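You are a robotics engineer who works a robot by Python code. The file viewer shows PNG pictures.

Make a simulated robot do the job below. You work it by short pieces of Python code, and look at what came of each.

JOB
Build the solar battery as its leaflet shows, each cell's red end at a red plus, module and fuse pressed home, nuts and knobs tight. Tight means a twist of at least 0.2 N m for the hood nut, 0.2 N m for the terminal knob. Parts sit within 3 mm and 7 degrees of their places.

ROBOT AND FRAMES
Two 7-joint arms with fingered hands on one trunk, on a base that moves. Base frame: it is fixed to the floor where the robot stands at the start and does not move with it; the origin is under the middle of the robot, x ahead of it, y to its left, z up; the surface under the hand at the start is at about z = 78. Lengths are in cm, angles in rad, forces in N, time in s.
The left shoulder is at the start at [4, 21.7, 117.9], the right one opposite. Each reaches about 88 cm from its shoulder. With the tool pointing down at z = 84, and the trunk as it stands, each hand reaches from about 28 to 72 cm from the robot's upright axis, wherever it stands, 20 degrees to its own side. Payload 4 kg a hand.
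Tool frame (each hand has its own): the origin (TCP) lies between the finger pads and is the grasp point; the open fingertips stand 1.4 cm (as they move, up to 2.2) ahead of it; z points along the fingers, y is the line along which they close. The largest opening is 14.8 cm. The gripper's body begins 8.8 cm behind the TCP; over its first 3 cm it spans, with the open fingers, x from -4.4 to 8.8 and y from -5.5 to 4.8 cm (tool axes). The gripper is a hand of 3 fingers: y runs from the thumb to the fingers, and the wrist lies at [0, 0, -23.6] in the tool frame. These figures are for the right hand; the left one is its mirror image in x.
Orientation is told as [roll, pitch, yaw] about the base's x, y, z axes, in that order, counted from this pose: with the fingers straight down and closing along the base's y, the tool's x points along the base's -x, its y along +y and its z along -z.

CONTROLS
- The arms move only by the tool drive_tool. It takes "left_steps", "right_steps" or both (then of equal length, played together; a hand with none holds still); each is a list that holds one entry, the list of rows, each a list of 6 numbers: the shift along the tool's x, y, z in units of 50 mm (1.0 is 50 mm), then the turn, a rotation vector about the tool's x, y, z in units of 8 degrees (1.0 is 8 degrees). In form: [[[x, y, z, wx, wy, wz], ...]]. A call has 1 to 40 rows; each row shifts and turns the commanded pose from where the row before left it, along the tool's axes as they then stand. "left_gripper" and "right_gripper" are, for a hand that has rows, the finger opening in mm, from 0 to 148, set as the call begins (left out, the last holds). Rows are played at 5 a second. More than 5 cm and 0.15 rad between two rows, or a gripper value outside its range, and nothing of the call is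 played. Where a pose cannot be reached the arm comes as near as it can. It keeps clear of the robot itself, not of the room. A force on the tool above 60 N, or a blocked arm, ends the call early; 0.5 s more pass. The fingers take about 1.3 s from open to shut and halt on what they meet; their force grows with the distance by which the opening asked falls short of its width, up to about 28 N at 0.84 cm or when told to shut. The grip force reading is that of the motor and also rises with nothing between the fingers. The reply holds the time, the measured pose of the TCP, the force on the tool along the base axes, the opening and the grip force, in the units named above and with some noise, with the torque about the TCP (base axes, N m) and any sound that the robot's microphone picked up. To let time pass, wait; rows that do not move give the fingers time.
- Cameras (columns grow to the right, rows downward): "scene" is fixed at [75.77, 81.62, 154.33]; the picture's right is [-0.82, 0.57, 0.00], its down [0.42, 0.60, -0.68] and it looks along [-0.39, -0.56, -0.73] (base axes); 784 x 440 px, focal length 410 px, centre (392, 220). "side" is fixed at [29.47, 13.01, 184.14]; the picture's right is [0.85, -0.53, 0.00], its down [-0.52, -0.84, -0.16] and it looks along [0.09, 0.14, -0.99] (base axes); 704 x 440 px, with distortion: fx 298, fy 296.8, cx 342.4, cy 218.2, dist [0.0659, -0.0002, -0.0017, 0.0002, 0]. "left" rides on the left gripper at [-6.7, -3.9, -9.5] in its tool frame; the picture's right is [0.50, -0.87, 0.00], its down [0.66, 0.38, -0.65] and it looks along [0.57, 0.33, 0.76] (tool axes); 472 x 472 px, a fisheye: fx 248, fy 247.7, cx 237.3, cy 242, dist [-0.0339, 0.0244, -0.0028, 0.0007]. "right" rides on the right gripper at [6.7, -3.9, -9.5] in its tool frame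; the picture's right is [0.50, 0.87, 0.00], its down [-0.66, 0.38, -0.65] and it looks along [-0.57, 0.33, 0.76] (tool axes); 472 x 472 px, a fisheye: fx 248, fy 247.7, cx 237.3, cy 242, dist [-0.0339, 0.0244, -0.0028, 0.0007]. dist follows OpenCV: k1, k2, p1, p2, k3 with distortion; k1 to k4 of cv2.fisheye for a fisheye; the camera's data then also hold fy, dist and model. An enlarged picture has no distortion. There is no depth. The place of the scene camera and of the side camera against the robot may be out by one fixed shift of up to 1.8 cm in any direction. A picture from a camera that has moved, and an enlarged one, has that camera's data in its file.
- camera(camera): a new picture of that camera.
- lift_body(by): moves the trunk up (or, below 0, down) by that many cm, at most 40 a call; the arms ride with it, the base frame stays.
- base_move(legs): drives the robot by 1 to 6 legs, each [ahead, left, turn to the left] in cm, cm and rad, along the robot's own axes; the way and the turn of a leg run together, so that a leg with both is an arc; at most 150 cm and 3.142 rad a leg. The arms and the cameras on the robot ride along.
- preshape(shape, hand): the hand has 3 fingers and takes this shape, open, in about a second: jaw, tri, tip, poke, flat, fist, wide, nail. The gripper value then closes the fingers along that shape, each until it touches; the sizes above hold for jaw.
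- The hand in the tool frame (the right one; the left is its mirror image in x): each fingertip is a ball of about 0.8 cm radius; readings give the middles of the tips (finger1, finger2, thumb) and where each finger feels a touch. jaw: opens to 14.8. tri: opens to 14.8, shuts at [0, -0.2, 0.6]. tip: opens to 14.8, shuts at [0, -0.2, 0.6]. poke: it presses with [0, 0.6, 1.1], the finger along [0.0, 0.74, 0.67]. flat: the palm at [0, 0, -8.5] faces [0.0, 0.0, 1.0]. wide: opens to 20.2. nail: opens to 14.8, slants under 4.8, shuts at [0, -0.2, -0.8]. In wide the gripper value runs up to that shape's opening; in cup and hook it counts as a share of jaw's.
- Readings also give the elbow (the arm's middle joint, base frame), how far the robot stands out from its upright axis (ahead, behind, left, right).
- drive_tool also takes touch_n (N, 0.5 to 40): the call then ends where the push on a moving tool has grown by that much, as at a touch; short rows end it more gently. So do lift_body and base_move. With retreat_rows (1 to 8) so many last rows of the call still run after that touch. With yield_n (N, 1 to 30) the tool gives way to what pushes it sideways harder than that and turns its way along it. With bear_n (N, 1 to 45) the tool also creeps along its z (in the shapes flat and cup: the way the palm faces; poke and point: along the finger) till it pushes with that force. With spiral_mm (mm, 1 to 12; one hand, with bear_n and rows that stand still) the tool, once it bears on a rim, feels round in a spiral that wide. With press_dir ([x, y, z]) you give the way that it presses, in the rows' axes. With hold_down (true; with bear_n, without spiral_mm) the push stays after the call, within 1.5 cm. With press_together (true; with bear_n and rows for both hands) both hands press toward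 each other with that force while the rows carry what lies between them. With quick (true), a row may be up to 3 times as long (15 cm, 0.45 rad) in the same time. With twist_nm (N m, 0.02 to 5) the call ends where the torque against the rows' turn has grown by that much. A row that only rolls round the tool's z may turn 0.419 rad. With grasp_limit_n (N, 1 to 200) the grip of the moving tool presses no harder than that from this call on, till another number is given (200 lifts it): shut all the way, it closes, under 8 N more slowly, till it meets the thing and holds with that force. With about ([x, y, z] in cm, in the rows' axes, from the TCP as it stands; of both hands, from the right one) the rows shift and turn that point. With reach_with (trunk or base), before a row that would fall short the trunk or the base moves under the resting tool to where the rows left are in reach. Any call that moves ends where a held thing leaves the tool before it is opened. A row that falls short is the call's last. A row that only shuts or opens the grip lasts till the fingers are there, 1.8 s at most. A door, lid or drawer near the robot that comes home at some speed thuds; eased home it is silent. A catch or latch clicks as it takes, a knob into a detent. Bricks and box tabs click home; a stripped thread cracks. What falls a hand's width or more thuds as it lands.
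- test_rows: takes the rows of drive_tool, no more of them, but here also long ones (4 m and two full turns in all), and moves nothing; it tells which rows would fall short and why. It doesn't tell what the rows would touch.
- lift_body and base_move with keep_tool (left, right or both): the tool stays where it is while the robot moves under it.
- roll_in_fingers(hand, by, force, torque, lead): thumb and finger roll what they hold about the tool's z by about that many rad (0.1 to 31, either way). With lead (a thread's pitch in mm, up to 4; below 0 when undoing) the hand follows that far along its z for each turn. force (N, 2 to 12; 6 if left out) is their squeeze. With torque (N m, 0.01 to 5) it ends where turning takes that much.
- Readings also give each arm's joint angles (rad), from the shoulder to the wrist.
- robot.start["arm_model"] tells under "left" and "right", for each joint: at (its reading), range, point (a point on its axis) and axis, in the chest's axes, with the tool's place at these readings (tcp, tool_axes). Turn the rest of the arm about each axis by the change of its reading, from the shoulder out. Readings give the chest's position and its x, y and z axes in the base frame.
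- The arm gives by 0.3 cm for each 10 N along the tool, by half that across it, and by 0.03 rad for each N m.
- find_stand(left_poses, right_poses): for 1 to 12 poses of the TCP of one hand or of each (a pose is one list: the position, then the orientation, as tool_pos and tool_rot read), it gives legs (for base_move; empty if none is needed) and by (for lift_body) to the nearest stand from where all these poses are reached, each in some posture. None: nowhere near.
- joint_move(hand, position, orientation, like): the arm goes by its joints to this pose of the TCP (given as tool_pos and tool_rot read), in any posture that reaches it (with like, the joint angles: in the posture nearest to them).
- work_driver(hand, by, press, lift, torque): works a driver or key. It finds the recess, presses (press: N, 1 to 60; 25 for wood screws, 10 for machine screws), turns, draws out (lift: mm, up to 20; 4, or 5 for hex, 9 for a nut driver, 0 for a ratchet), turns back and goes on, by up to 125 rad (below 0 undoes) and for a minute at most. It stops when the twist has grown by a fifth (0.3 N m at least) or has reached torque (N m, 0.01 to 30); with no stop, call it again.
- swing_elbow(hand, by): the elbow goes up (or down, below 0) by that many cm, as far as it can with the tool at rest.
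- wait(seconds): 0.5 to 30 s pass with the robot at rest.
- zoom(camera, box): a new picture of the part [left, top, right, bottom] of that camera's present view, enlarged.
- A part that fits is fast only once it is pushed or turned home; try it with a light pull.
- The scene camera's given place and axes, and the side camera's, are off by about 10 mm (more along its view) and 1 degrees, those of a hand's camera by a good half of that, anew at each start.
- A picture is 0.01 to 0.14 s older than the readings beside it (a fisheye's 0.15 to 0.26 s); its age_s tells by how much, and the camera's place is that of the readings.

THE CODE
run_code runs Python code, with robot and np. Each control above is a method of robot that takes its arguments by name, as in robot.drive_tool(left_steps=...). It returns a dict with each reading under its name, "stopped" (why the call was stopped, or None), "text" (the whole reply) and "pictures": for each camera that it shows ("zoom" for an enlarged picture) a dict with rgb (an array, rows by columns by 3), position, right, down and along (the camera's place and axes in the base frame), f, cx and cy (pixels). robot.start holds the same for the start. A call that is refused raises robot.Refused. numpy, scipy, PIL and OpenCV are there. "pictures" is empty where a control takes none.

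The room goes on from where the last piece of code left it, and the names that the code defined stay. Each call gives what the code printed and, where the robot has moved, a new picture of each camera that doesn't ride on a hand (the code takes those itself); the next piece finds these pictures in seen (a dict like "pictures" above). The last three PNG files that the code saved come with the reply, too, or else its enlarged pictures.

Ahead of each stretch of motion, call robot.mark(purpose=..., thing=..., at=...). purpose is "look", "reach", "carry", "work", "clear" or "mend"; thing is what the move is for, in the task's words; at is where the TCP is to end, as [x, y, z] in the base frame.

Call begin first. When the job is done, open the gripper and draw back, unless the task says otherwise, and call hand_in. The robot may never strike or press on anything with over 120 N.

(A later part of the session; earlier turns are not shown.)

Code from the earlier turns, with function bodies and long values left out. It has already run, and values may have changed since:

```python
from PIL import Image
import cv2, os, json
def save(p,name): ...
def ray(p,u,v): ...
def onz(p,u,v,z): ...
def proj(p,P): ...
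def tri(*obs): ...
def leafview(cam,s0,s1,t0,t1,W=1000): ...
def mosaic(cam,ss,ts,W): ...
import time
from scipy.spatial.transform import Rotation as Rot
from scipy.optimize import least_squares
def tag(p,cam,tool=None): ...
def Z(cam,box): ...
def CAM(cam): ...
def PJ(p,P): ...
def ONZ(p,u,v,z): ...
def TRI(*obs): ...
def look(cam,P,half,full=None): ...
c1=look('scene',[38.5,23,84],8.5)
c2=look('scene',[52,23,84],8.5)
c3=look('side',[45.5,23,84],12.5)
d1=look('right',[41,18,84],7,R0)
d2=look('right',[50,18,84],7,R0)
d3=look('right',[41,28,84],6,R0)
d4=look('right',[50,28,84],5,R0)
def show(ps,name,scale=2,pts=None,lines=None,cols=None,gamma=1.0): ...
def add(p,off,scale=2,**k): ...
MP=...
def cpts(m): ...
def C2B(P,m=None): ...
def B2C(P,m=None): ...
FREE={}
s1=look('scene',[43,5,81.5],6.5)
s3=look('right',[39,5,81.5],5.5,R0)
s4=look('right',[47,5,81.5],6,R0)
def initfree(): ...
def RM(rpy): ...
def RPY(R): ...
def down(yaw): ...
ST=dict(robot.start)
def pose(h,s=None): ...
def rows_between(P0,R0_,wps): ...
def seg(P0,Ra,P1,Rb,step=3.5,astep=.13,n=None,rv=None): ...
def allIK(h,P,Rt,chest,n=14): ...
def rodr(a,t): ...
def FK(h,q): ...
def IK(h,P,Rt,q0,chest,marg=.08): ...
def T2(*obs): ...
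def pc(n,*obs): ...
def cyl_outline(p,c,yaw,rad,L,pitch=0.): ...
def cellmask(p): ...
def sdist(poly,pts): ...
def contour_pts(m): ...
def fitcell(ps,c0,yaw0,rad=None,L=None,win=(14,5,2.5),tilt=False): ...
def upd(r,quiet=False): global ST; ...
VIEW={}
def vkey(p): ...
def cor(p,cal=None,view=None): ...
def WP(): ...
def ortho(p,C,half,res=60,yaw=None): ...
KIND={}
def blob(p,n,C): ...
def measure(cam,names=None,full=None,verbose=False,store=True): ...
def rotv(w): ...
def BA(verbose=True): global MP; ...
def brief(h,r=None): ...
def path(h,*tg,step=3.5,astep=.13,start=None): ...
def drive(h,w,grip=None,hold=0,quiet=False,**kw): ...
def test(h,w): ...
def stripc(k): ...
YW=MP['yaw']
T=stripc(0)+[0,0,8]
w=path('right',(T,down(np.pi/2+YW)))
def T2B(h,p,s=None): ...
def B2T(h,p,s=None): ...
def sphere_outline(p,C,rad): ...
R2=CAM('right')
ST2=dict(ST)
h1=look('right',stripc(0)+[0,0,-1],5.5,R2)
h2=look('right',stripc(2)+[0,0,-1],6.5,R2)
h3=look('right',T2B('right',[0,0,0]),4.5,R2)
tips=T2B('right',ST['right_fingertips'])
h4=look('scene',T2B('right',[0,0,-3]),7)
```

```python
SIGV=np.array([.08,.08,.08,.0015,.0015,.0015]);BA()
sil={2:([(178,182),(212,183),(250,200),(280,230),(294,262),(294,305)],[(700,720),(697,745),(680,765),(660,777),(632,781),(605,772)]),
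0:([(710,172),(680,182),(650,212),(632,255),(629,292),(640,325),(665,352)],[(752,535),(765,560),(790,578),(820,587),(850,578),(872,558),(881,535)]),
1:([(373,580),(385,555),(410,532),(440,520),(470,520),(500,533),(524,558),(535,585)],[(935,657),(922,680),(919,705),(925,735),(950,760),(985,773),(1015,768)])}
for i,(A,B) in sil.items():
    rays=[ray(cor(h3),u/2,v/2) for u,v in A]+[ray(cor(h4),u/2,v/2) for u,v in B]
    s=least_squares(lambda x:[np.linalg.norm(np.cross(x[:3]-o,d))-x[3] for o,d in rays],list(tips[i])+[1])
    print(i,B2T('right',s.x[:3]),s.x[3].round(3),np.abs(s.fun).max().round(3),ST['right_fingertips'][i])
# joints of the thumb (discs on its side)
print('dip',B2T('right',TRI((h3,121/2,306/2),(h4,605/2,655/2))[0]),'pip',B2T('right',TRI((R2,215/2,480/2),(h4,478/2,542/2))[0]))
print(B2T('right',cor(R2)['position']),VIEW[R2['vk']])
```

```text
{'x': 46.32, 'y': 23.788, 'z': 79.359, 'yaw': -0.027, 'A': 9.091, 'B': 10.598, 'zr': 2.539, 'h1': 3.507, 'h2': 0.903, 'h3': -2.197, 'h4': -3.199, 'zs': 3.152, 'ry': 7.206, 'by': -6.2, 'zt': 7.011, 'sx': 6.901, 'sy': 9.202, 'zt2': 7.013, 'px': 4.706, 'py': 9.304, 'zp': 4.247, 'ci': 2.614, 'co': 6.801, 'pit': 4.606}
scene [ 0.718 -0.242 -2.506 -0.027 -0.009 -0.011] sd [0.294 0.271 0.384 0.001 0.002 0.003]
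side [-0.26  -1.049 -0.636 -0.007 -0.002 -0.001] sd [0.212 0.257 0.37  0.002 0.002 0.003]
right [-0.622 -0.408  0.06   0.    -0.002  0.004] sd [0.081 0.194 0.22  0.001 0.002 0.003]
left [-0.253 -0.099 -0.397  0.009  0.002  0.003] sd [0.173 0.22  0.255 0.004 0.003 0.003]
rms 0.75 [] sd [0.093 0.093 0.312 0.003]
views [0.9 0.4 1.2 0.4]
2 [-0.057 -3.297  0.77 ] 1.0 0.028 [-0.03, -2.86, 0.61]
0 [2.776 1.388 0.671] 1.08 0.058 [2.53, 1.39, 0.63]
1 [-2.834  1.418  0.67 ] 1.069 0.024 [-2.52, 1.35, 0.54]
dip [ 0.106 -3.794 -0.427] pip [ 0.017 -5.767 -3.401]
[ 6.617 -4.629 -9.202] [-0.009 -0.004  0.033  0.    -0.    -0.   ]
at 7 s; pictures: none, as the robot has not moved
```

```python
from scipy.ndimage import map_coordinates, gaussian_filter
I3=np.eye(3)
def box(x0,x1,y0,y1,z0,z1,e=True): return ('box',np.array([x0+x1,y0+y1,z0+z1])/2,np.abs([x1-x0,y1-y0,z1-z0])/2,I3,e)
def cyl(x,y,z0,z1,r,e=True): return ('cyl',np.array([x,y,(z0+z1)/2]),np.array([r,r,abs(z1-z0)/2]),I3,e)
def poly(pts): return ('poly',np.zeros(3),np.array(pts,float),I3,True)
def place(prims,P,R): return [(k,R@c+P,h,R@Q,e) for k,c,h,Q,e in prims]
def capsule(a,b,r):
    d=b-a;L=np.linalg.norm(d);z=d/L;x=np.cross(z,[.3,.5,.81]);x/=np.linalg.norm(x)
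    return ('cyl',(a+b)/2,np.array([r,r,L/2+r*.9]),np.stack([x,np.cross(z,x),z],1),False)
def fingers(h,s=None):
    s=s or ST;out=[]
    for t in s[h+'_fingertips']:
        t=np.array(t);r=np.hypot(*t[:2]);u=np.array([t[0],t[1],0])/r;z=np.array([0,0,1.])
        B=np.array([4.0,-8.8]);T=np.array([r+.3,t[2]+.1]);d=np.linalg.norm(T-B);L1,L2=5.7,4.9
        a=(L1*L1-L2*L2+d*d)/(2*d);hh=np.sqrt(max(L1*L1-a*a,0));e=(T-B)/d;J=B+a*e+hh*np.array([e[1],-e[0]])
        f=lambda q:u*q[0]+z*q[1]
        out+=[capsule(f(B),f(J),1.3),capsule(f(J),f(T),1.15)]
    out.append(cyl(0,0,-24,-9,4.6,False))
    return place(out,*pose(h,s))
DM=dict(w=.48,sw=1.25,sl=9.77,rw=.6,re=8.16,rh=1.5,pr=.6,ph=5.62,tr=.3,sr=.55,qr=.45,qh=3.05,qr2=.23)
def case_prims(d=None,m=None):
    d=d or DM;m=m or MP;A,B,zr,w=m['A'],m['B'],m['zr'],d['w'];o=[]
    o+=[box(-A,-A+w,-B,B,-.45,zr,False),box(A-w,A,-B,B,-.45,zr,False),box(-A,A,-B,-B+w,-.45,zr,False),box(-A,A,B-w,B,-.45,zr,False),box(-A,A,-B,B,-.45,0,False)]
    for a,b in((A,B),(A-w,B-w)):o.append(poly([(a,b,zr),(a,-b,zr),(-a,-b,zr),(-a,b,zr)]))
    sw,sl=d['sw'],d['sl'];o+=[box(-sw,sw,-sl,sl,0,m['zs'],False),poly([(sw,sl,m['zs']),(sw,-sl,m['zs']),(-sw,-sl,m['zs']),(-sw,sl,m['zs'])])]
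    for sx in(-1,1):
        for k in range(-2,3):
            y0,y1=k*m['pit']-d['rw'],k*m['pit']+d['rw']
            if k==-2:y0=-B+w
            if k==2:y1=B-w
            o.append(box(sx*sw,sx*d['re'],y0,y1,0,d['rh'],False))
            o.append(poly([(sx*sw,y0,d['rh']),(sx*d['re'],y0,d['rh']),(sx*d['re'],y1,d['rh']),(sx*sw,y1,d['rh'])]))
        for sy in(-1,1):o+=[cyl(sx*m['px'],sy*m['py'],d['rh'],d['qh'],d['qr']),cyl(sx*m['px'],sy*m['py'],d['qh'],m['zp'],d['qr2'])]
        o+=[cyl(sx*m['sx'],sx*m['sy'],d['rh'],d['ph'],d['sr']),cyl(sx*m['sx'],sx*m['sy'],d['ph'],m['zt2'],d['tr'])]
    for y in(m['ry'],m['by']):o+=[cyl(0,y,m['zs'],d['ph'],d['pr']),cyl(0,y,d['ph'],m['zt'],d['tr'])]
    cp=cpts(m);a,b=.875,.247
    for n,(k,_,_) in KIND.items():
        if n in cp:
            c=np.array(cp[n])+[0,0,.01]
            if k=='white':o.append(poly([c+[i*b,j*a,0] for i,j in((1,1),(1,-1),(-1,-1),(-1,1))]))
            if k=='red':o.append(poly([c+[i,j,0] for i,j in((b,a),(b,b),(a,b),(a,-b),(b,-b),(b,-a),(-b,-a),(-b,-b),(-a,-b),(-a,b),(-b,b),(-b,a))]))
            if k=='dark':o.append(poly([c+[.168*np.cos(t),.168*np.sin(t),0] for t in np.arange(8)*np.pi/4]))
    for n,a,b in(('yel',.995,.353),('grn',2.53,.34)):
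        c=B2C(FREE[n]);c[2]=m['zs']+.01;o.append(poly([c+[i*b,j*a,0] for i,j in((1,1),(1,-1),(-1,-1),(-1,1))]))
    return place(o,np.array([m['x'],m['y'],m['z']]),Rot.from_euler('z',m['yaw']).as_matrix())
def samples(prims,eye,ds=.25,counts=None):
    X=[];T=[];cn=[];it=iter(counts) if counts is not None else None
    def line(a,b):
        L=np.linalg.norm(b-a);n=next(it) if it else max(1,int(L/ds));cn.append(n)
        X.append(a+(b-a)*((np.arange(n)+.5)/n)[:,None]);T.append(np.tile((b-a)/max(L,1e-9),(n,1)))
    for k,c,h,R,e in prims:
        if not e:continue
        if k=='poly':
            V=h@R.T+c
            for a,b in zip(V,np.roll(V,-1,0)):line(a,b)
        elif k=='box':
            for i in range(3):
                j,l=(i+1)%3,(i+2)%3
                for s in(-1,1):
                    for t in(-1,1):
                        m=c+s*h[j]*R[:,j]+t*h[l]*R[:,l];line(m-h[i]*R[:,i],m+h[i]*R[:,i])
        else:
            n=next(it) if it else max(10,int(6.28*h[0]/ds));cn.append(n);t=np.arange(n)[:,None]*2*np.pi/n
            for s in(-1,1):
                X.append(c+s*h[2]*R[:,2]+h[0]*(np.cos(t)*R[:,0]+np.sin(t)*R[:,1]));T.append(-np.sin(t)*R[:,0]+np.cos(t)*R[:,1])
            v=R.T@(eye-c);D=np.hypot(v[0],v[1]);a0=np.arctan2(v[1],v[0]);da=np.arccos(min(h[0]/max(D,1e-6),1))
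            for s in(-1,1):
                m=c+h[0]*(np.cos(a0+s*da)*R[:,0]+np.sin(a0+s*da)*R[:,1]);line(m-h[2]*R[:,2],m+h[2]*R[:,2])
    return np.vstack(X),np.vstack(T),cn
def visible(X,eye,prims,eps=.025):
    vis=np.ones(len(X),bool)
    for k,c,h,R,e in prims:
        if k=='poly':continue
        o=R.T@(eye-c);d=(X-eye)@R;d=np.where(np.abs(d)<1e-9,1e-9,d);hh=h-eps
        ta=(-hh-o)/d;tb=(hh-o)/d;t0=np.minimum(ta,tb);t1=np.maximum(ta,tb)
        if k=='box':lo=t0.max(1);hi=t1.min(1)
        else:
            a=d[:,0]**2+d[:,1]**2;b=d[:,0]*o[0]+d[:,1]*o[1];q=b*b-a*(o[0]**2+o[1]**2-hh[0]**2);sq=np.sqrt(np.maximum(q,0))
            lo=np.maximum((-b-sq)/a,t0[:,2]);hi=np.where(q>0,np.minimum((-b+sq)/a,t1[:,2]),-1)
        vis&=~((lo<hi)&(lo<1)&(hi>0.02))
    return vis
def find_edges(p,X,T,wcm,thr=4):
    q=cor(p);uv=proj(q,X);t=proj(q,X+.01*T)-uv;tl=np.linalg.norm(t,axis=1);t/=np.maximum(tl,1e-9)[:,None];n=np.stack([-t[:,1],t[:,0]],1)
    dist=np.linalg.norm(X-q['position'],axis=1);cs=(X-q['position'])@q['along']/dist
    sc=p['f']/dist/(1 if p.get('model') else np.maximum(cs,.2)**1.5)
    if 'sm' not in p:p['sm']=gaussian_filter(255*(p['rgb']/255.)**.75,(.8,.8,0)).astype(np.float32)
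    w=np.maximum(wcm*sc,1.5);s=np.linspace(-1,1,41);g=uv[:,None]+n[:,None]*(w[:,None]*s)[...,None]-.5
    def smp(g):return cv2.remap(p['sm'],g[...,0].astype(np.float32),g[...,1].astype(np.float32),cv2.INTER_LINEAR,borderMode=cv2.BORDER_REPLICATE)
    G=np.linalg.norm(sum(smp(g+n[:,None]+k*t[:,None])-smp(g-n[:,None]+k*t[:,None]) for k in(-2,0,2))/3,axis=2)
    pk=np.zeros_like(G,bool);pk[:,1:-1]=(G[:,1:-1]>=G[:,:-2])&(G[:,1:-1]>G[:,2:])
    S=np.where(pk&(G>thr),np.sqrt(np.minimum(G,60))*np.exp(-s**2*1.0),0);i=S.argmax(1);ar=np.arange(len(X))
    H,W=p['rgb'].shape[:2];ok=(S[ar,i]>0)&(uv[:,0]>4)&(uv[:,0]<W-4)&(uv[:,1]>4)&(uv[:,1]<H-4)&(cs>.4)&(tl>.003*sc)
    return uv+n*(w*s[i])[:,None],n,sc,ok
def edgefit(ps,model,x0,sig,occ=lambda p:[],wins=(.25,.12,.06,.05),ds=.25,setx=None,thr=6):
    """model(x)->prims; setx(x) may change the view"""
    x=np.array(x0,float);x0=x.copy();sig=np.array(sig,float)
    for w in wins:
        if setx:setx(x)
        pr=model(x);data=[]
        for p in ps:
            eye=cor(p)['position'];X,T,cn=samples(pr,eye,ds);v=np.where(visible(X,eye,pr+occ(p)))[0]
            if not len(v):continue
            e,n,sc,ok=find_edges(p,X[v],T[v],w,thr);v=v[ok]
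            if len(v):data.append((p,eye,cn,v,e[ok],n[ok],sc[ok],X[v]))
        def f(x):
            if setx:setx(x)
            r=[];pr=None if setx else model(x);cache={}
            for p,eye,cn,v,e,n,sc,X in data:
                if not setx:
                    k=tuple(eye)
                    if k not in cache:cache[k]=samples(pr,eye,ds,cn)[0]
                    X=cache[k][v]
                d=((PJ(p,X)-e)*n).sum(1)/sc/max(.02,w/4);r.append(np.sign(d)*np.sqrt(np.log1p(d*d))*.5)
            return np.concatenate(r+[(x-x0)/sig])
        s=least_squares(f,x,x_scale=sig,max_nfev=12);x=s.x
    if setx:setx(x)
    r=s.fun[:-len(x)];sd=np.sqrt(np.diag(np.linalg.inv(s.jac.T@s.jac)))
    return x,dict(n=len(r),inl=round(float((np.abs(r)<.45).mean()),2),sd=sd)
def overlay(ps,prims,name,occ=lambda p:[],scale=2,cols=None,gamma=.8,ds=.12):
    ims=[]
    for p in ps:
        a=(255*(p['rgb']/255.)**gamma).astype(np.uint8);a=cv2.resize(a,None,fx=scale,fy=scale,interpolation=cv2.INTER_CUBIC)
        q=cor(p);X,T,_=samples(prims,q['position'],ds);X=X[visible(X,q['position'],prims+occ(p))&((X-q['position'])@q['along']>1)]
        for u,v in PJ(p,X)*scale:
            if 1<u<a.shape[1]-1 and 1<v<a.shape[0]-1:a[int(v-.5):int(v+1.5),int(u-.5):int(u+1.5)]=(0,255,0)
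        ims.append(a)
    cols=cols or len(ims);H=max(i.shape[0] for i in ims);W=max(i.shape[1] for i in ims)
    ims=[np.pad(i,((0,H-i.shape[0]),(0,W-i.shape[1]),(0,0))) for i in ims]
    while len(ims)%cols: ims.append(np.zeros_like(ims[0]))
    Image.fromarray(np.vstack([np.hstack(ims[i:i+cols]) for i in range(0,len(ims),cols)])).save(name)
dk=list(DM);t0=time.time()
x,info=edgefit([c1,c2,c3,d1,d2,d3,d4],lambda x:case_prims(dict(zip(dk,x))),[DM[k] for k in dk],[.1]*len(dk),wins=(.12,.06,.04))
DM=dict(zip(dk,x));print({k:round(float(v),3) for k,v in DM.items()},info,time.time()-t0)
overlay([c2],case_prims(),'c1.png');overlay([d1,d4],case_prims(),'c2.png')
```

```text
{'w': 0.445, 'sw': 1.247, 'sl': 9.818, 'rw': 0.62, 're': 8.181, 'rh': 1.525, 'pr': 0.589, 'ph': 5.635, 'tr': 0.292, 'sr': 0.539, 'qr': 0.488, 'qh': 3.143, 'qr2': 0.233} {'n': 8076, 'inl': 0.73, 'sd': array([0.002, 0.002, 0.007, 0.002, 0.004, 0.002, 0.003, 0.009, 0.003, 0.004, 0.003, 0.009, 0.003])} 20.125399827957153
at 7 s; pictures: c1.png, c2.png
```

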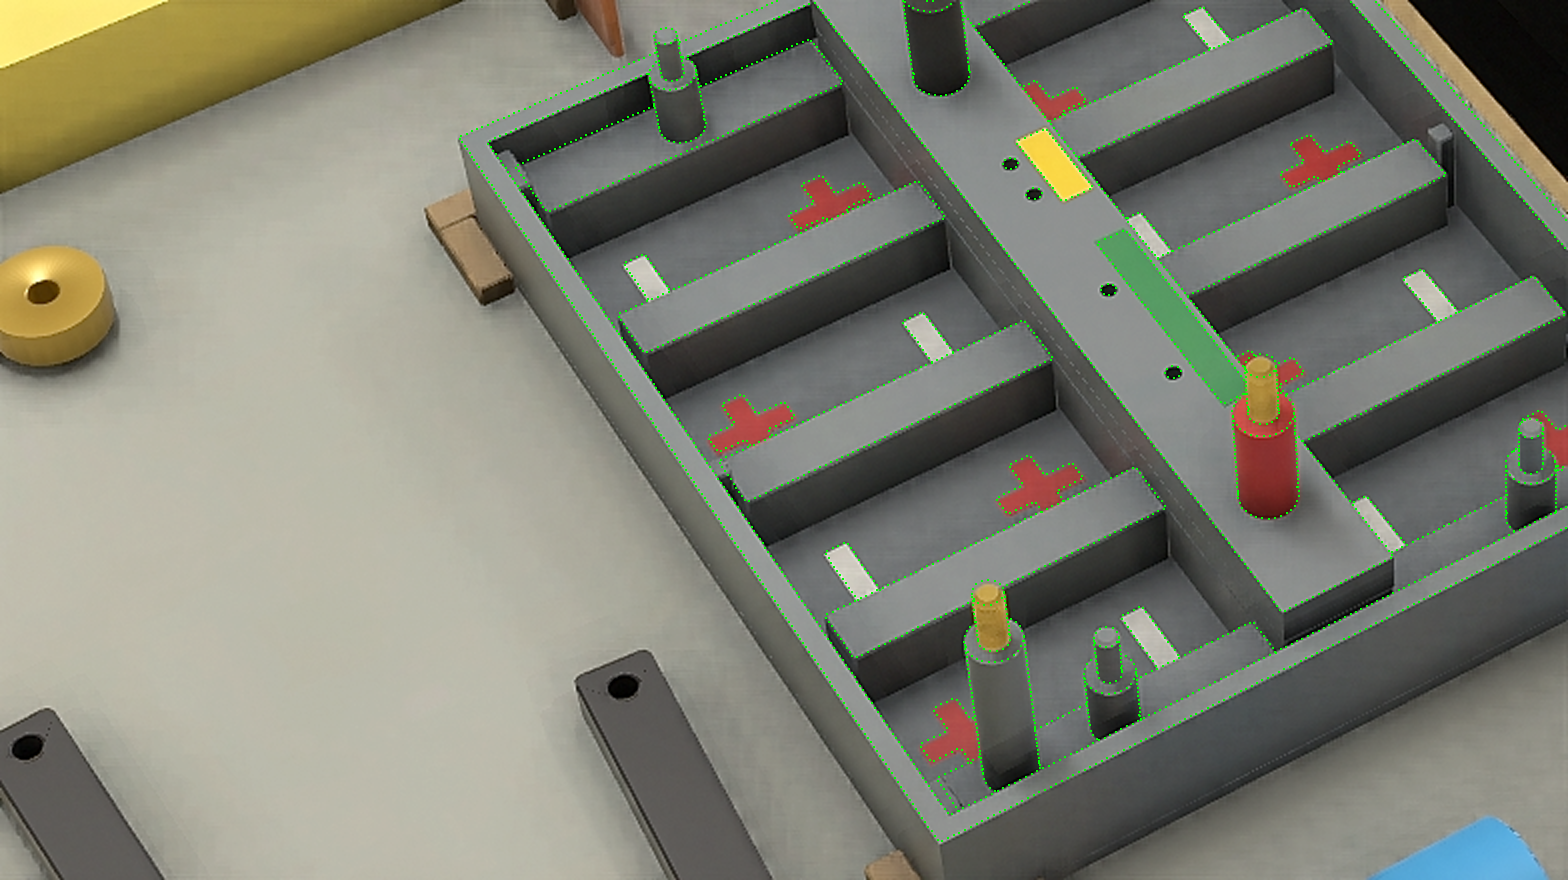

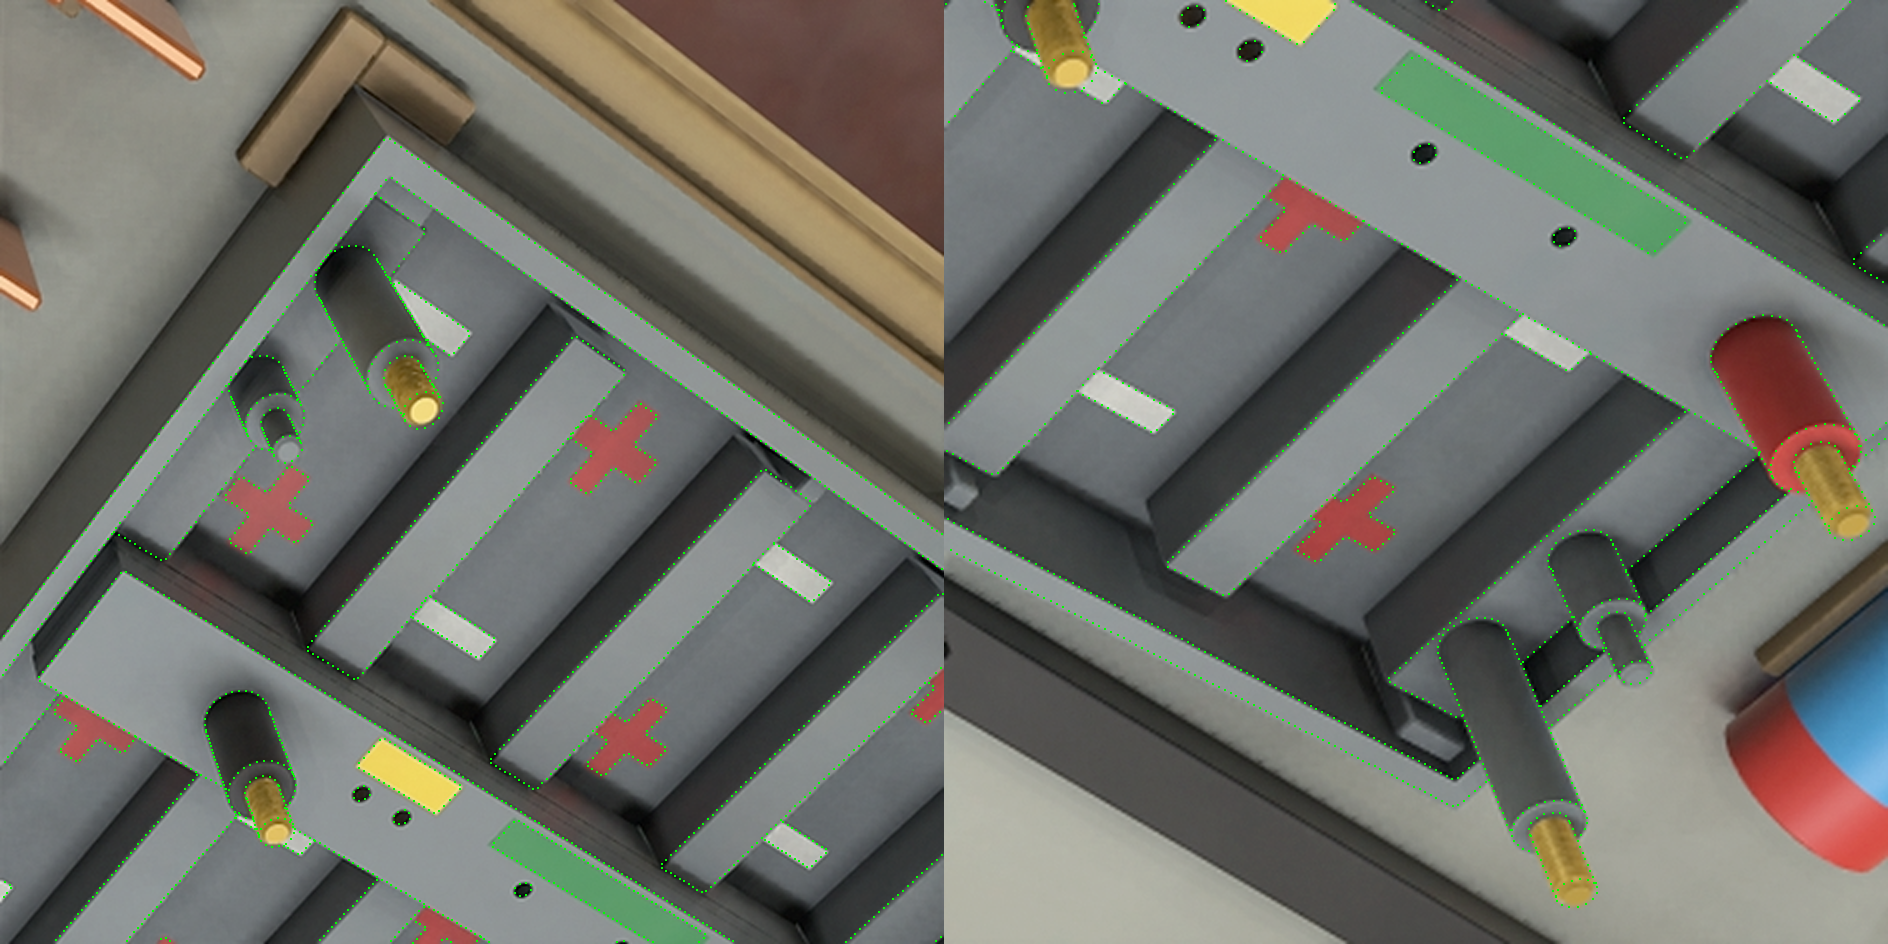

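```python
def Rz(a): return Rot.from_euler('z',a).as_matrix()
SD=dict(t=.16,L=4.27,h=3.17,tw=1.36,th=1.6)
def strip_prims(d=None):
    d=d or SD   # origin: middle of the tab's top
    return [box(-d['t'],d['t'],-d['L'],d['L'],-d['th']-d['h'],-d['th']),box(-d['t'],d['t'],-d['tw'],d['tw'],-d['th']-.3,0)]
sk=list(SD)
def m(x):
    o=[]
    for k in range(4):
        o+=place(strip_prims(dict(zip(sk,x[:5])))+[box(-.65,.65,-2.4,2.4,-4.8,-3.55,False)],x[5+3*k:8+3*k],Rz(YW))
    return o
x,info=edgefit([s1,s3,s4,h1,h2],m,list(SD.values())+list(np.concatenate([stripc(k) for k in range(4)])),[.1]*17,wins=(.1,.06,.04),occ=lambda p:fingers('right',ST2) if p is h1 or p is h2 else [])
SD=dict(zip(sk,x[:5]));STRIP=x[5:].reshape(4,3);print(SD,STRIP,info)
overlay([h1,h2],m(x),'c1.png')
def truepose(h,p,s=None):
    """tool pose corrected by the view correction of picture p"""
    P,R=pose(h,s);a=cor(p);b=cor(p,view={})
    Ra=np.stack([a['right'],a['down'],a['along']],1);Rb=np.stack([b['right'],b['down'],b['along']],1);D=Ra@Rb.T
    return a['position']+D@(P-b['position']),D@R
print(truepose('right',R2)[0],pose('right')[0])
Rg=down(np.pi/2+YW);G=STRIP[0]+Rg@[0,.36,0]+[0,0,-.05]
w=path('right',(G+[0,0,3],Rg),(G,Rg,dict(step=1.2)),start=truepose('right',R2))
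r=drive('right',w,grip=26,hold=1)
R3=CAM('right');j1=look('right',T2B('right',[0,0,1.5]),4.5,R3);j2=look('scene',T2B('right',[0,0,0]),6)
overlay([j1,j2],place(strip_prims(),STRIP[0],Rz(YW)),'c2.png',scale=1.5)
```

```text
{'t': np.float64(0.15005673162499458), 'L': np.float64(4.243928492304376), 'h': np.float64(3.163823759731253), 'tw': np.float64(1.32386266824286), 'th': np.float64(1.5853582263742947)} [[37.524  6.007 83.664]
 [41.737  5.9   83.665]
 [45.943  5.782 83.674]
 [50.141  5.675 83.641]] {'n': 1719, 'inl': 0.76, 'sd': array([0.002, 0.005, 0.016, 0.005, 0.011, 0.003, 0.01 , 0.014, 0.002, 0.008, 0.013, 0.003, 0.007, 0.013, 0.004, 0.006, 0.012])}
[37.244  5.94  91.58 ] [37.24  5.92 91.61]
right t 8.4 pos [37.14, 6.06, 83.68] rot [-0.001, -0.003, 1.545] F [0.6, 0.1, -0.1] T [-0.02, -0.02, -0.01] open 2.64 grip 0.0 stopped None
    right_fingertips: [[1.86, 1.12, 0.63], [-1.78, 0.98, 0.59], [0.05, -2.13, 0.59]]
    right_joint angles: [1.463, 0.578, -1.826, 2.187, -2.325, 1.634, 1.182]
    right joints allow a turn about the tool's z of: [2.269, -4.712]
    err [-0.02  0.04  0.07] [ 0.003 -0.001  0.002] rows 6
at 8 s; pictures: scene, side, c1.png
```

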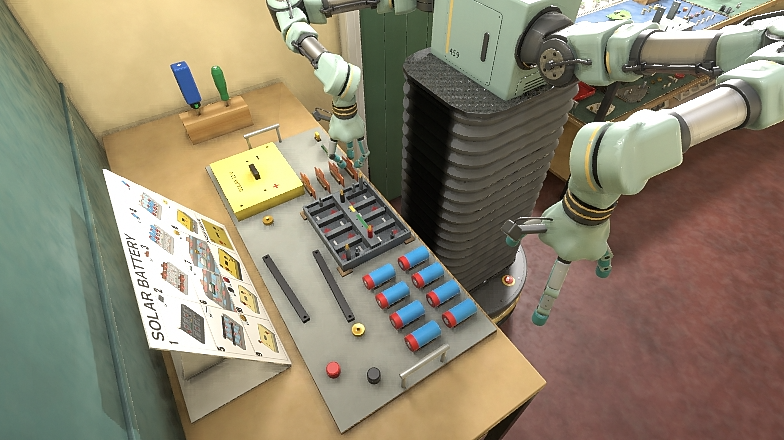

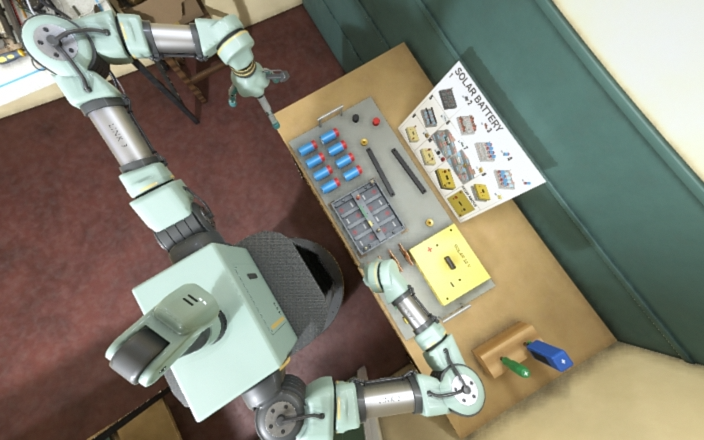

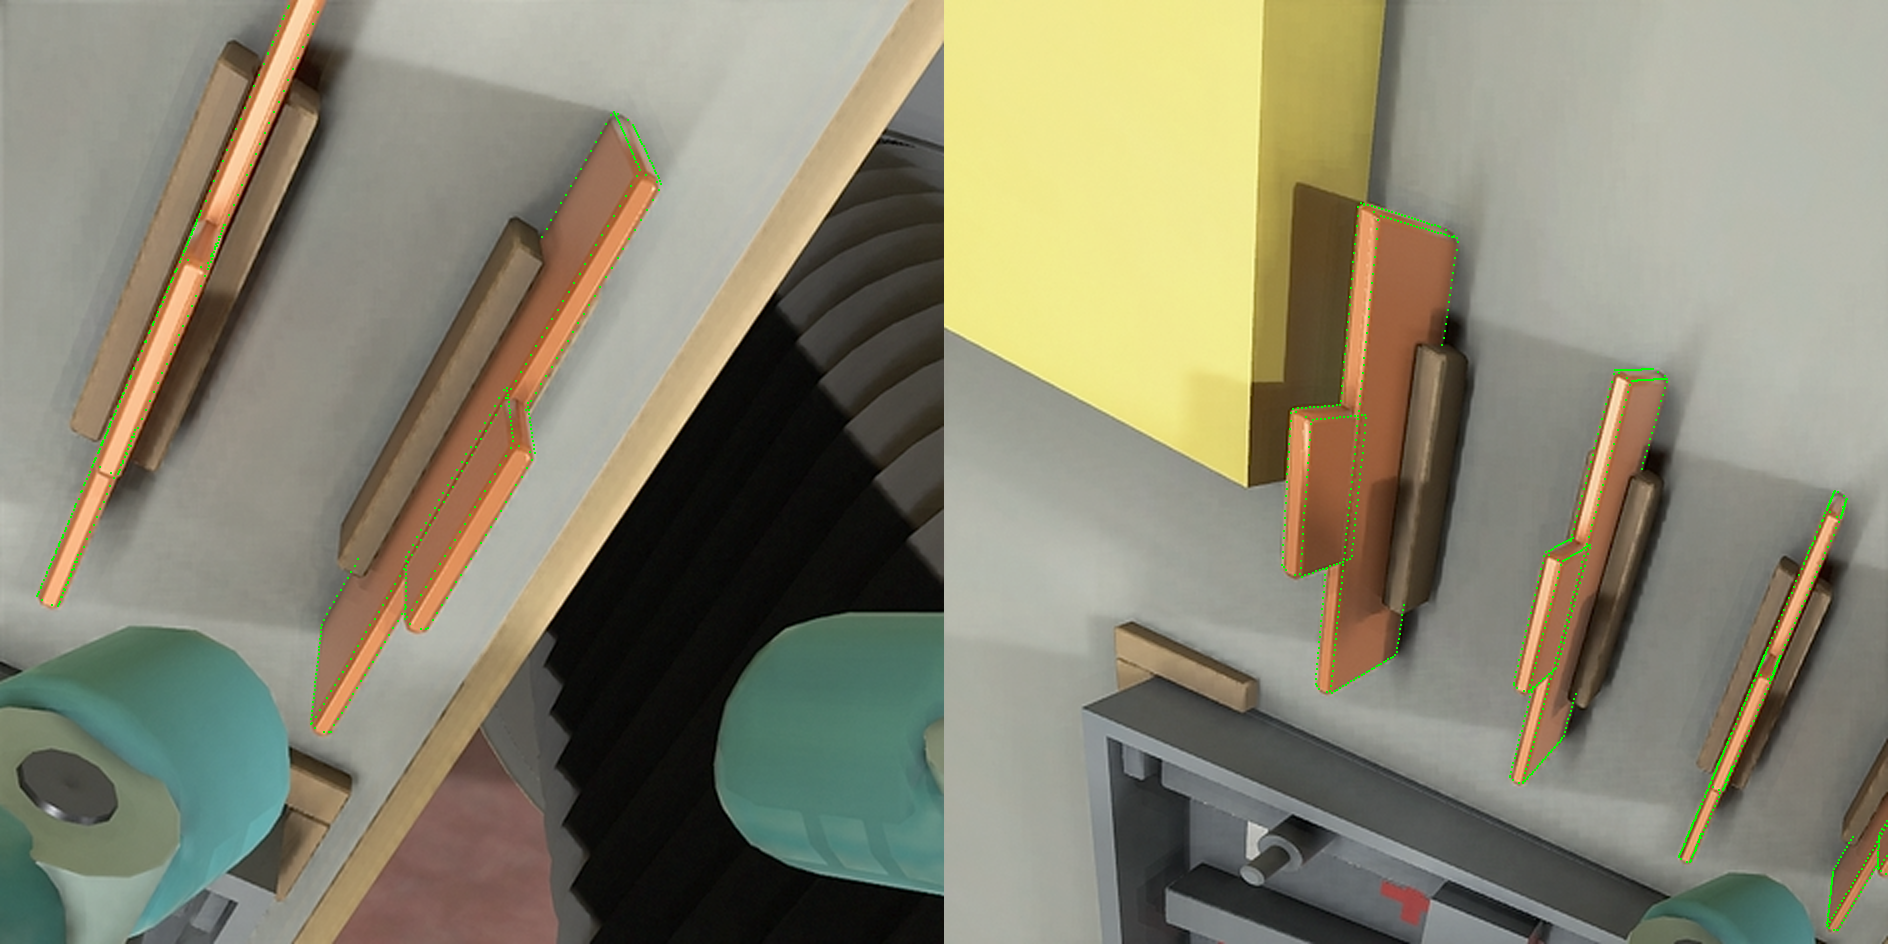

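View /workdir/runs/start0/c2.png

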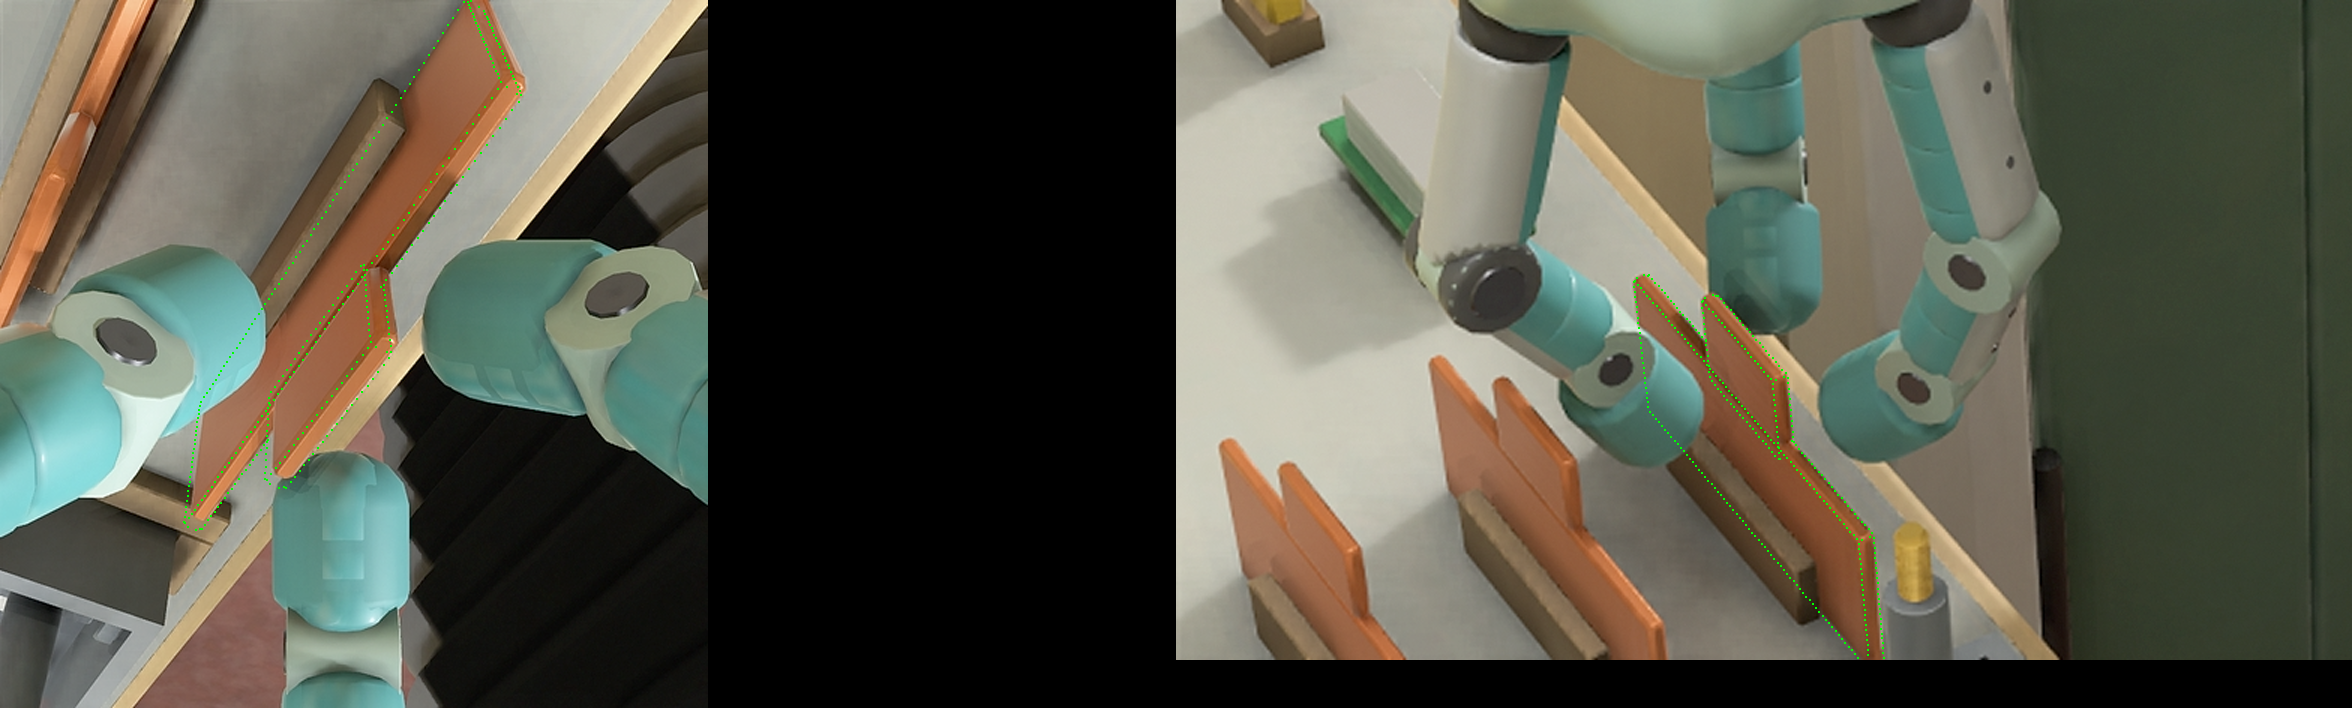

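```python
def tile(ims,name,cols=None):
    cols=cols or len(ims);rows=[]
    for i in range(0,len(ims),cols):
        g=ims[i:i+cols];H=max(a.shape[0] for a in g);rows.append(np.hstack([np.pad(a,((0,H-a.shape[0]),(0,0),(0,0))) for a in g]))
    W=max(a.shape[1] for a in rows);Image.fromarray(np.vstack([np.pad(a,((0,0),(0,W-a.shape[1]),(0,0))) for a in rows])).save(name)
def overlay(ps,prims,name='c1.png',occ=lambda p:[],scale=1.5,cols=None,gamma=.8,ds=.12):
    ims=[]
    for p in ps:
        a=(255*(p['rgb']/255.)**gamma).astype(np.uint8);a=cv2.resize(a,None,fx=scale,fy=scale,interpolation=cv2.INTER_CUBIC)
        if prims:
            q=cor(p);X,T,_=samples(prims,q['position'],ds);X=X[visible(X,q['position'],prims+occ(p))&((X-q['position'])@q['along']>1)]
            for u,v in PJ(p,X)*scale:
                if 1<u<a.shape[1]-1 and 1<v<a.shape[0]-1:a[int(v-.5):int(v+1.5),int(u-.5):int(u+1.5)]=(0,255,0)
        ims.append(a)
    tile(ims,name,cols)
def locate(h,ps,world,occ=[],wins=(.3,.12,.06,.04),sig=None):
    vk=ps[0].get('vk') or vkey(ps[0])
    def setx(x):VIEW[vk]=np.array(x)
    fo=fingers(h)+occ
    x,info=edgefit(ps,lambda x:world,np.zeros(6),sig if sig is not None else [.1,.1,.1,.002,.002,.002],occ=lambda p:fo,setx=setx,wins=wins)
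    P,R=truepose(h,ps[0]);print('located',P.round(3),RPY(R).round(4),'vs reading',(P-pose(h)[0]).round(2),'n',info['n'],'inl',info['inl'],'sd',info['sd'][:3].round(3))
    return P,R
def holder(k):return place([box(-.65,.65,-2.4,2.4,-4.8,-3.55,False)],STRIP[k],Rz(YW))
def stripw(k):return place(strip_prims(),STRIP[k],Rz(YW))+holder(k)
def tiles(h,full,boxes=None):
    return [Z(h,b) for b in (boxes or [[40,40,240,240],[230,40,430,240],[140,150,340,350]])]
tl=tiles('right',R3)
P,R=locate('right',tl+[j1],case_prims()+sum([stripw(k) for k in range(4)],[]))
print('strip in tool',R.T@(STRIP[0]-P))
r=drive('right',[pose('right')],grip=0,hold=1,grasp_limit_n=12,quiet=True);brief('right')
R4=CAM('right');j1=look('right',T2B('right',[0,0,1.5]),4.5,R4);j2=look('scene',T2B('right',[0,0,0]),6)
overlay([j1,j2],place(strip_prims(),STRIP[0],Rz(YW)))
```

```text
located [37.219  6.125 83.87 ] [-0.    -0.002  1.547] vs reading [0.08 0.06 0.19] n 1065 inl 0.73 sd [0.008 0.012 0.006]
strip in tool [ 0.11  -0.307  0.206]
right t 10.1 pos [37.14, 6.04, 83.63] rot [-0.001, -0.003, 1.545] F [0.3, 0.2, -0.2] T [-0.02, 0.0, -0.01] open 0.39 grip 12.5 stopped None
    right_mean force: [0.01, 0.0, -0.03]
    right_fingertips: [[0.44, 0.39, 0.45], [-0.67, 0.36, 0.51], [-0.05, -1.01, 0.62]]
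    right_touch: [-, -, [0.0, -0.5, 0.52]]
    right_joint angles: [1.461, 0.578, -1.827, 2.187, -2.327, 1.632, 1.183]
    right joints allow a turn about the tool's z of: [2.269, -4.712]
at 10 s; pictures: scene, side, c1.png
```

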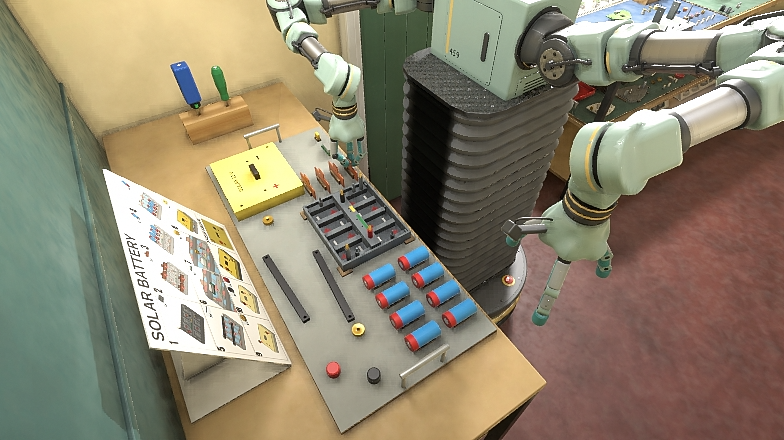

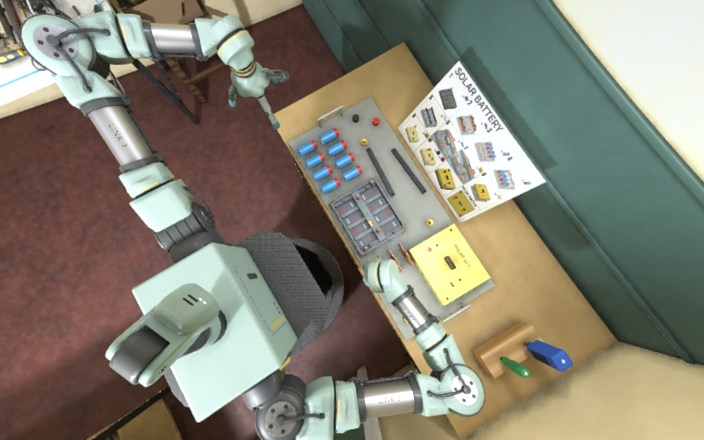

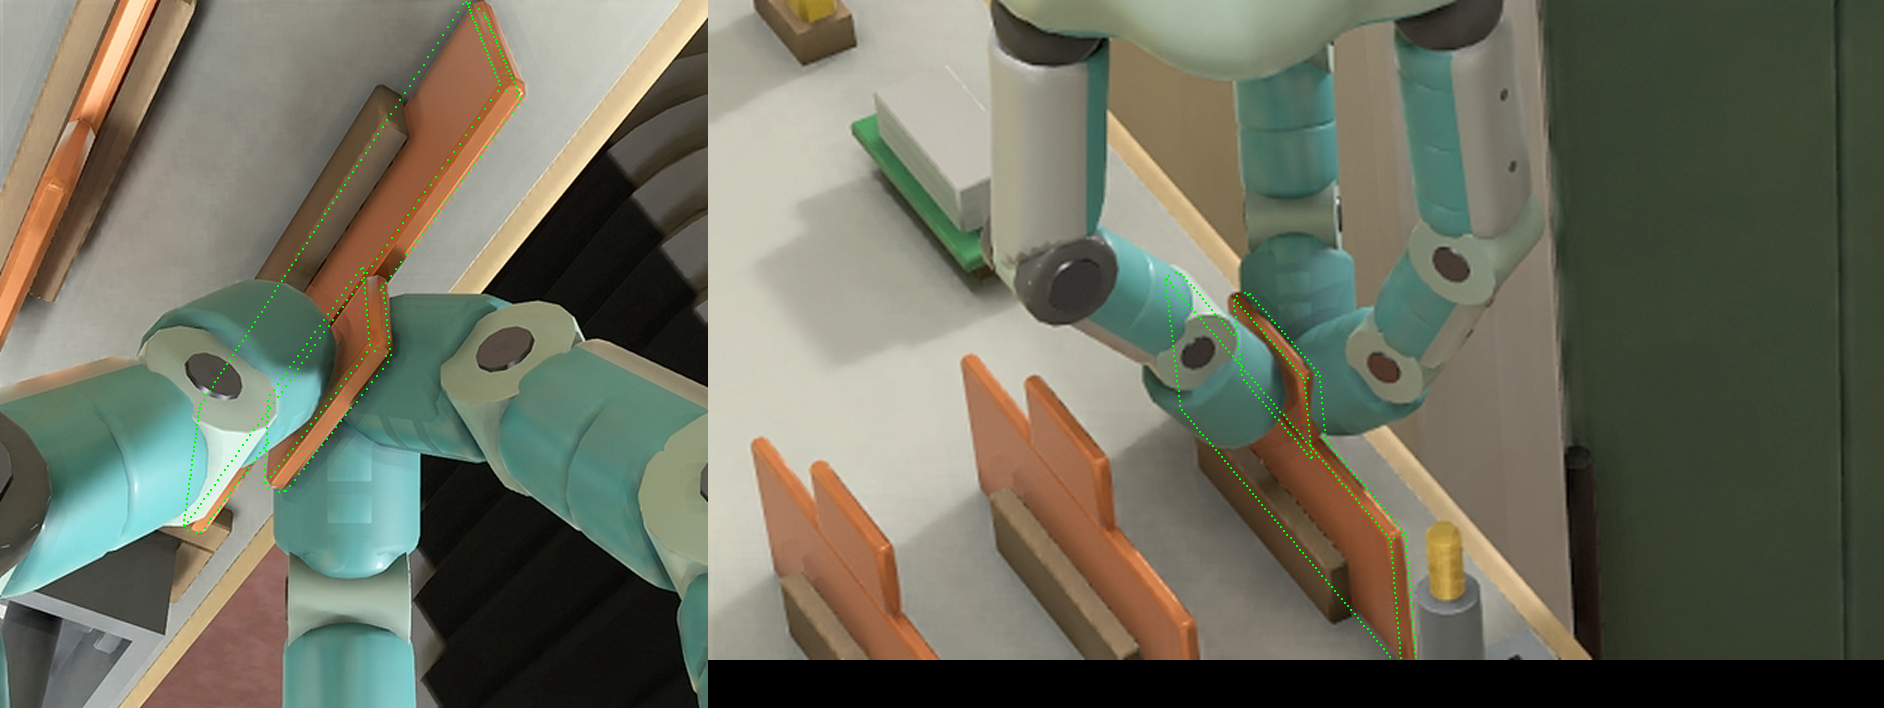

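```python
def slot(sx,sy): return C2B([sx*8.413,sy*MP['pit'],SD['h']+SD['th']])
P,R=pose('right');off=np.array([0.1,-.4,.2])
S=slot(-1,-1);Tg=S-Rg@off
robot.mark(purpose='carry',thing='copper strip',at=list(map(float,Tg)))
w=path('right',(P+[0,0,2],Rg,dict(step=1)),(P+[0,.5,5.3],Rg),(np.array([Tg[0],P[1]+3,90]),Rg),(np.array([Tg[0],Tg[1]-1.5,90]),Rg),(Tg+[0,0,3.6],Rg,dict(step=1.6)))
r=drive('right',w,hold=1)
def inhand(h,ps,prims,x0,P,R,world=[],sig=(.2,.2,.2,.08,.08,.08),wins=(.4,.2,.08,.05),scene=[]):
    """x: place and rotation vector of the held part, in the tool frame (R0 = its nominal turn)"""
    p0,R0=x0;fo=fingers(h)+world
    def m(x):return place(prims,P+R@x[:3],R@rotv(x[3:])@R0)
    x,info=edgefit(ps+scene,m,list(p0)+[0,0,0],sig,occ=lambda p:fo,wins=wins,ds=.15)
    print('in hand',x[:3].round(3),'deg',np.degrees(x[3:]).round(2),'n',info['n'],'inl',info['inl'],'sd',info['sd'][:3].round(3),np.degrees(info['sd'][3:]).round(2))
    return (x[:3],rotv(x[3:])@R0),m(x)
R5=CAM('right');tl=tiles('right',R5);j1=look('right',T2B('right',[1,0,2.5]),4.5,R5);j2=look('scene',T2B('right',[0,0,2.5]),6)
Rs0=Rg.T@Rz(YW)
P,R=pose('right')
P,R=locate('right',tl,case_prims()+sum([stripw(k) for k in range(1,4)],[]),occ=place(strip_prims(),P+R@off,R@Rs0))
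IH,pr=inhand('right',[j1],strip_prims(),(off,Rs0),P,R,case_prims(),scene=[j2])
overlay([j1,j2,tl[0],tl[2]],pr+case_prims(),occ=lambda p:fingers('right'),cols=2)
```

```text
right t 12.5 pos [37.33, 19.39, 87.95] rot [-0.009, 0.002, 1.548] F [-0.2, -0.4, -0.5] T [0.05, 0.01, -0.01] open 0.39 grip 11.9 stopped None
    right_fingertips: [[0.44, 0.39, 0.45], [-0.67, 0.36, 0.51], [-0.05, -1.01, 0.62]]
    right_touch: [-, -, [-0.01, -0.52, 0.51]]
    right_joint angles: [1.515, 0.199, -1.721, 1.997, -2.236, 1.747, 1.297]
    right joints allow a turn about the tool's z of: [2.094, -4.538]
    err [-0.06 -0.13  0.04] [-0.002 -0.009  0.006] rows 10
located [37.36  19.322 87.991] [-0.009  0.004  1.549] vs reading [ 0.03 -0.07  0.04] n 1588 inl 0.8 sd [0.008 0.011 0.008]
in hand [ 0.1   -0.333  0.107] deg [-2.31 -1.64  0.87] n 283 inl 0.81 sd [0.011 0.009 0.018] [0.11 0.29 0.13]
at 12 s; pictures: scene, side, c1.png
```

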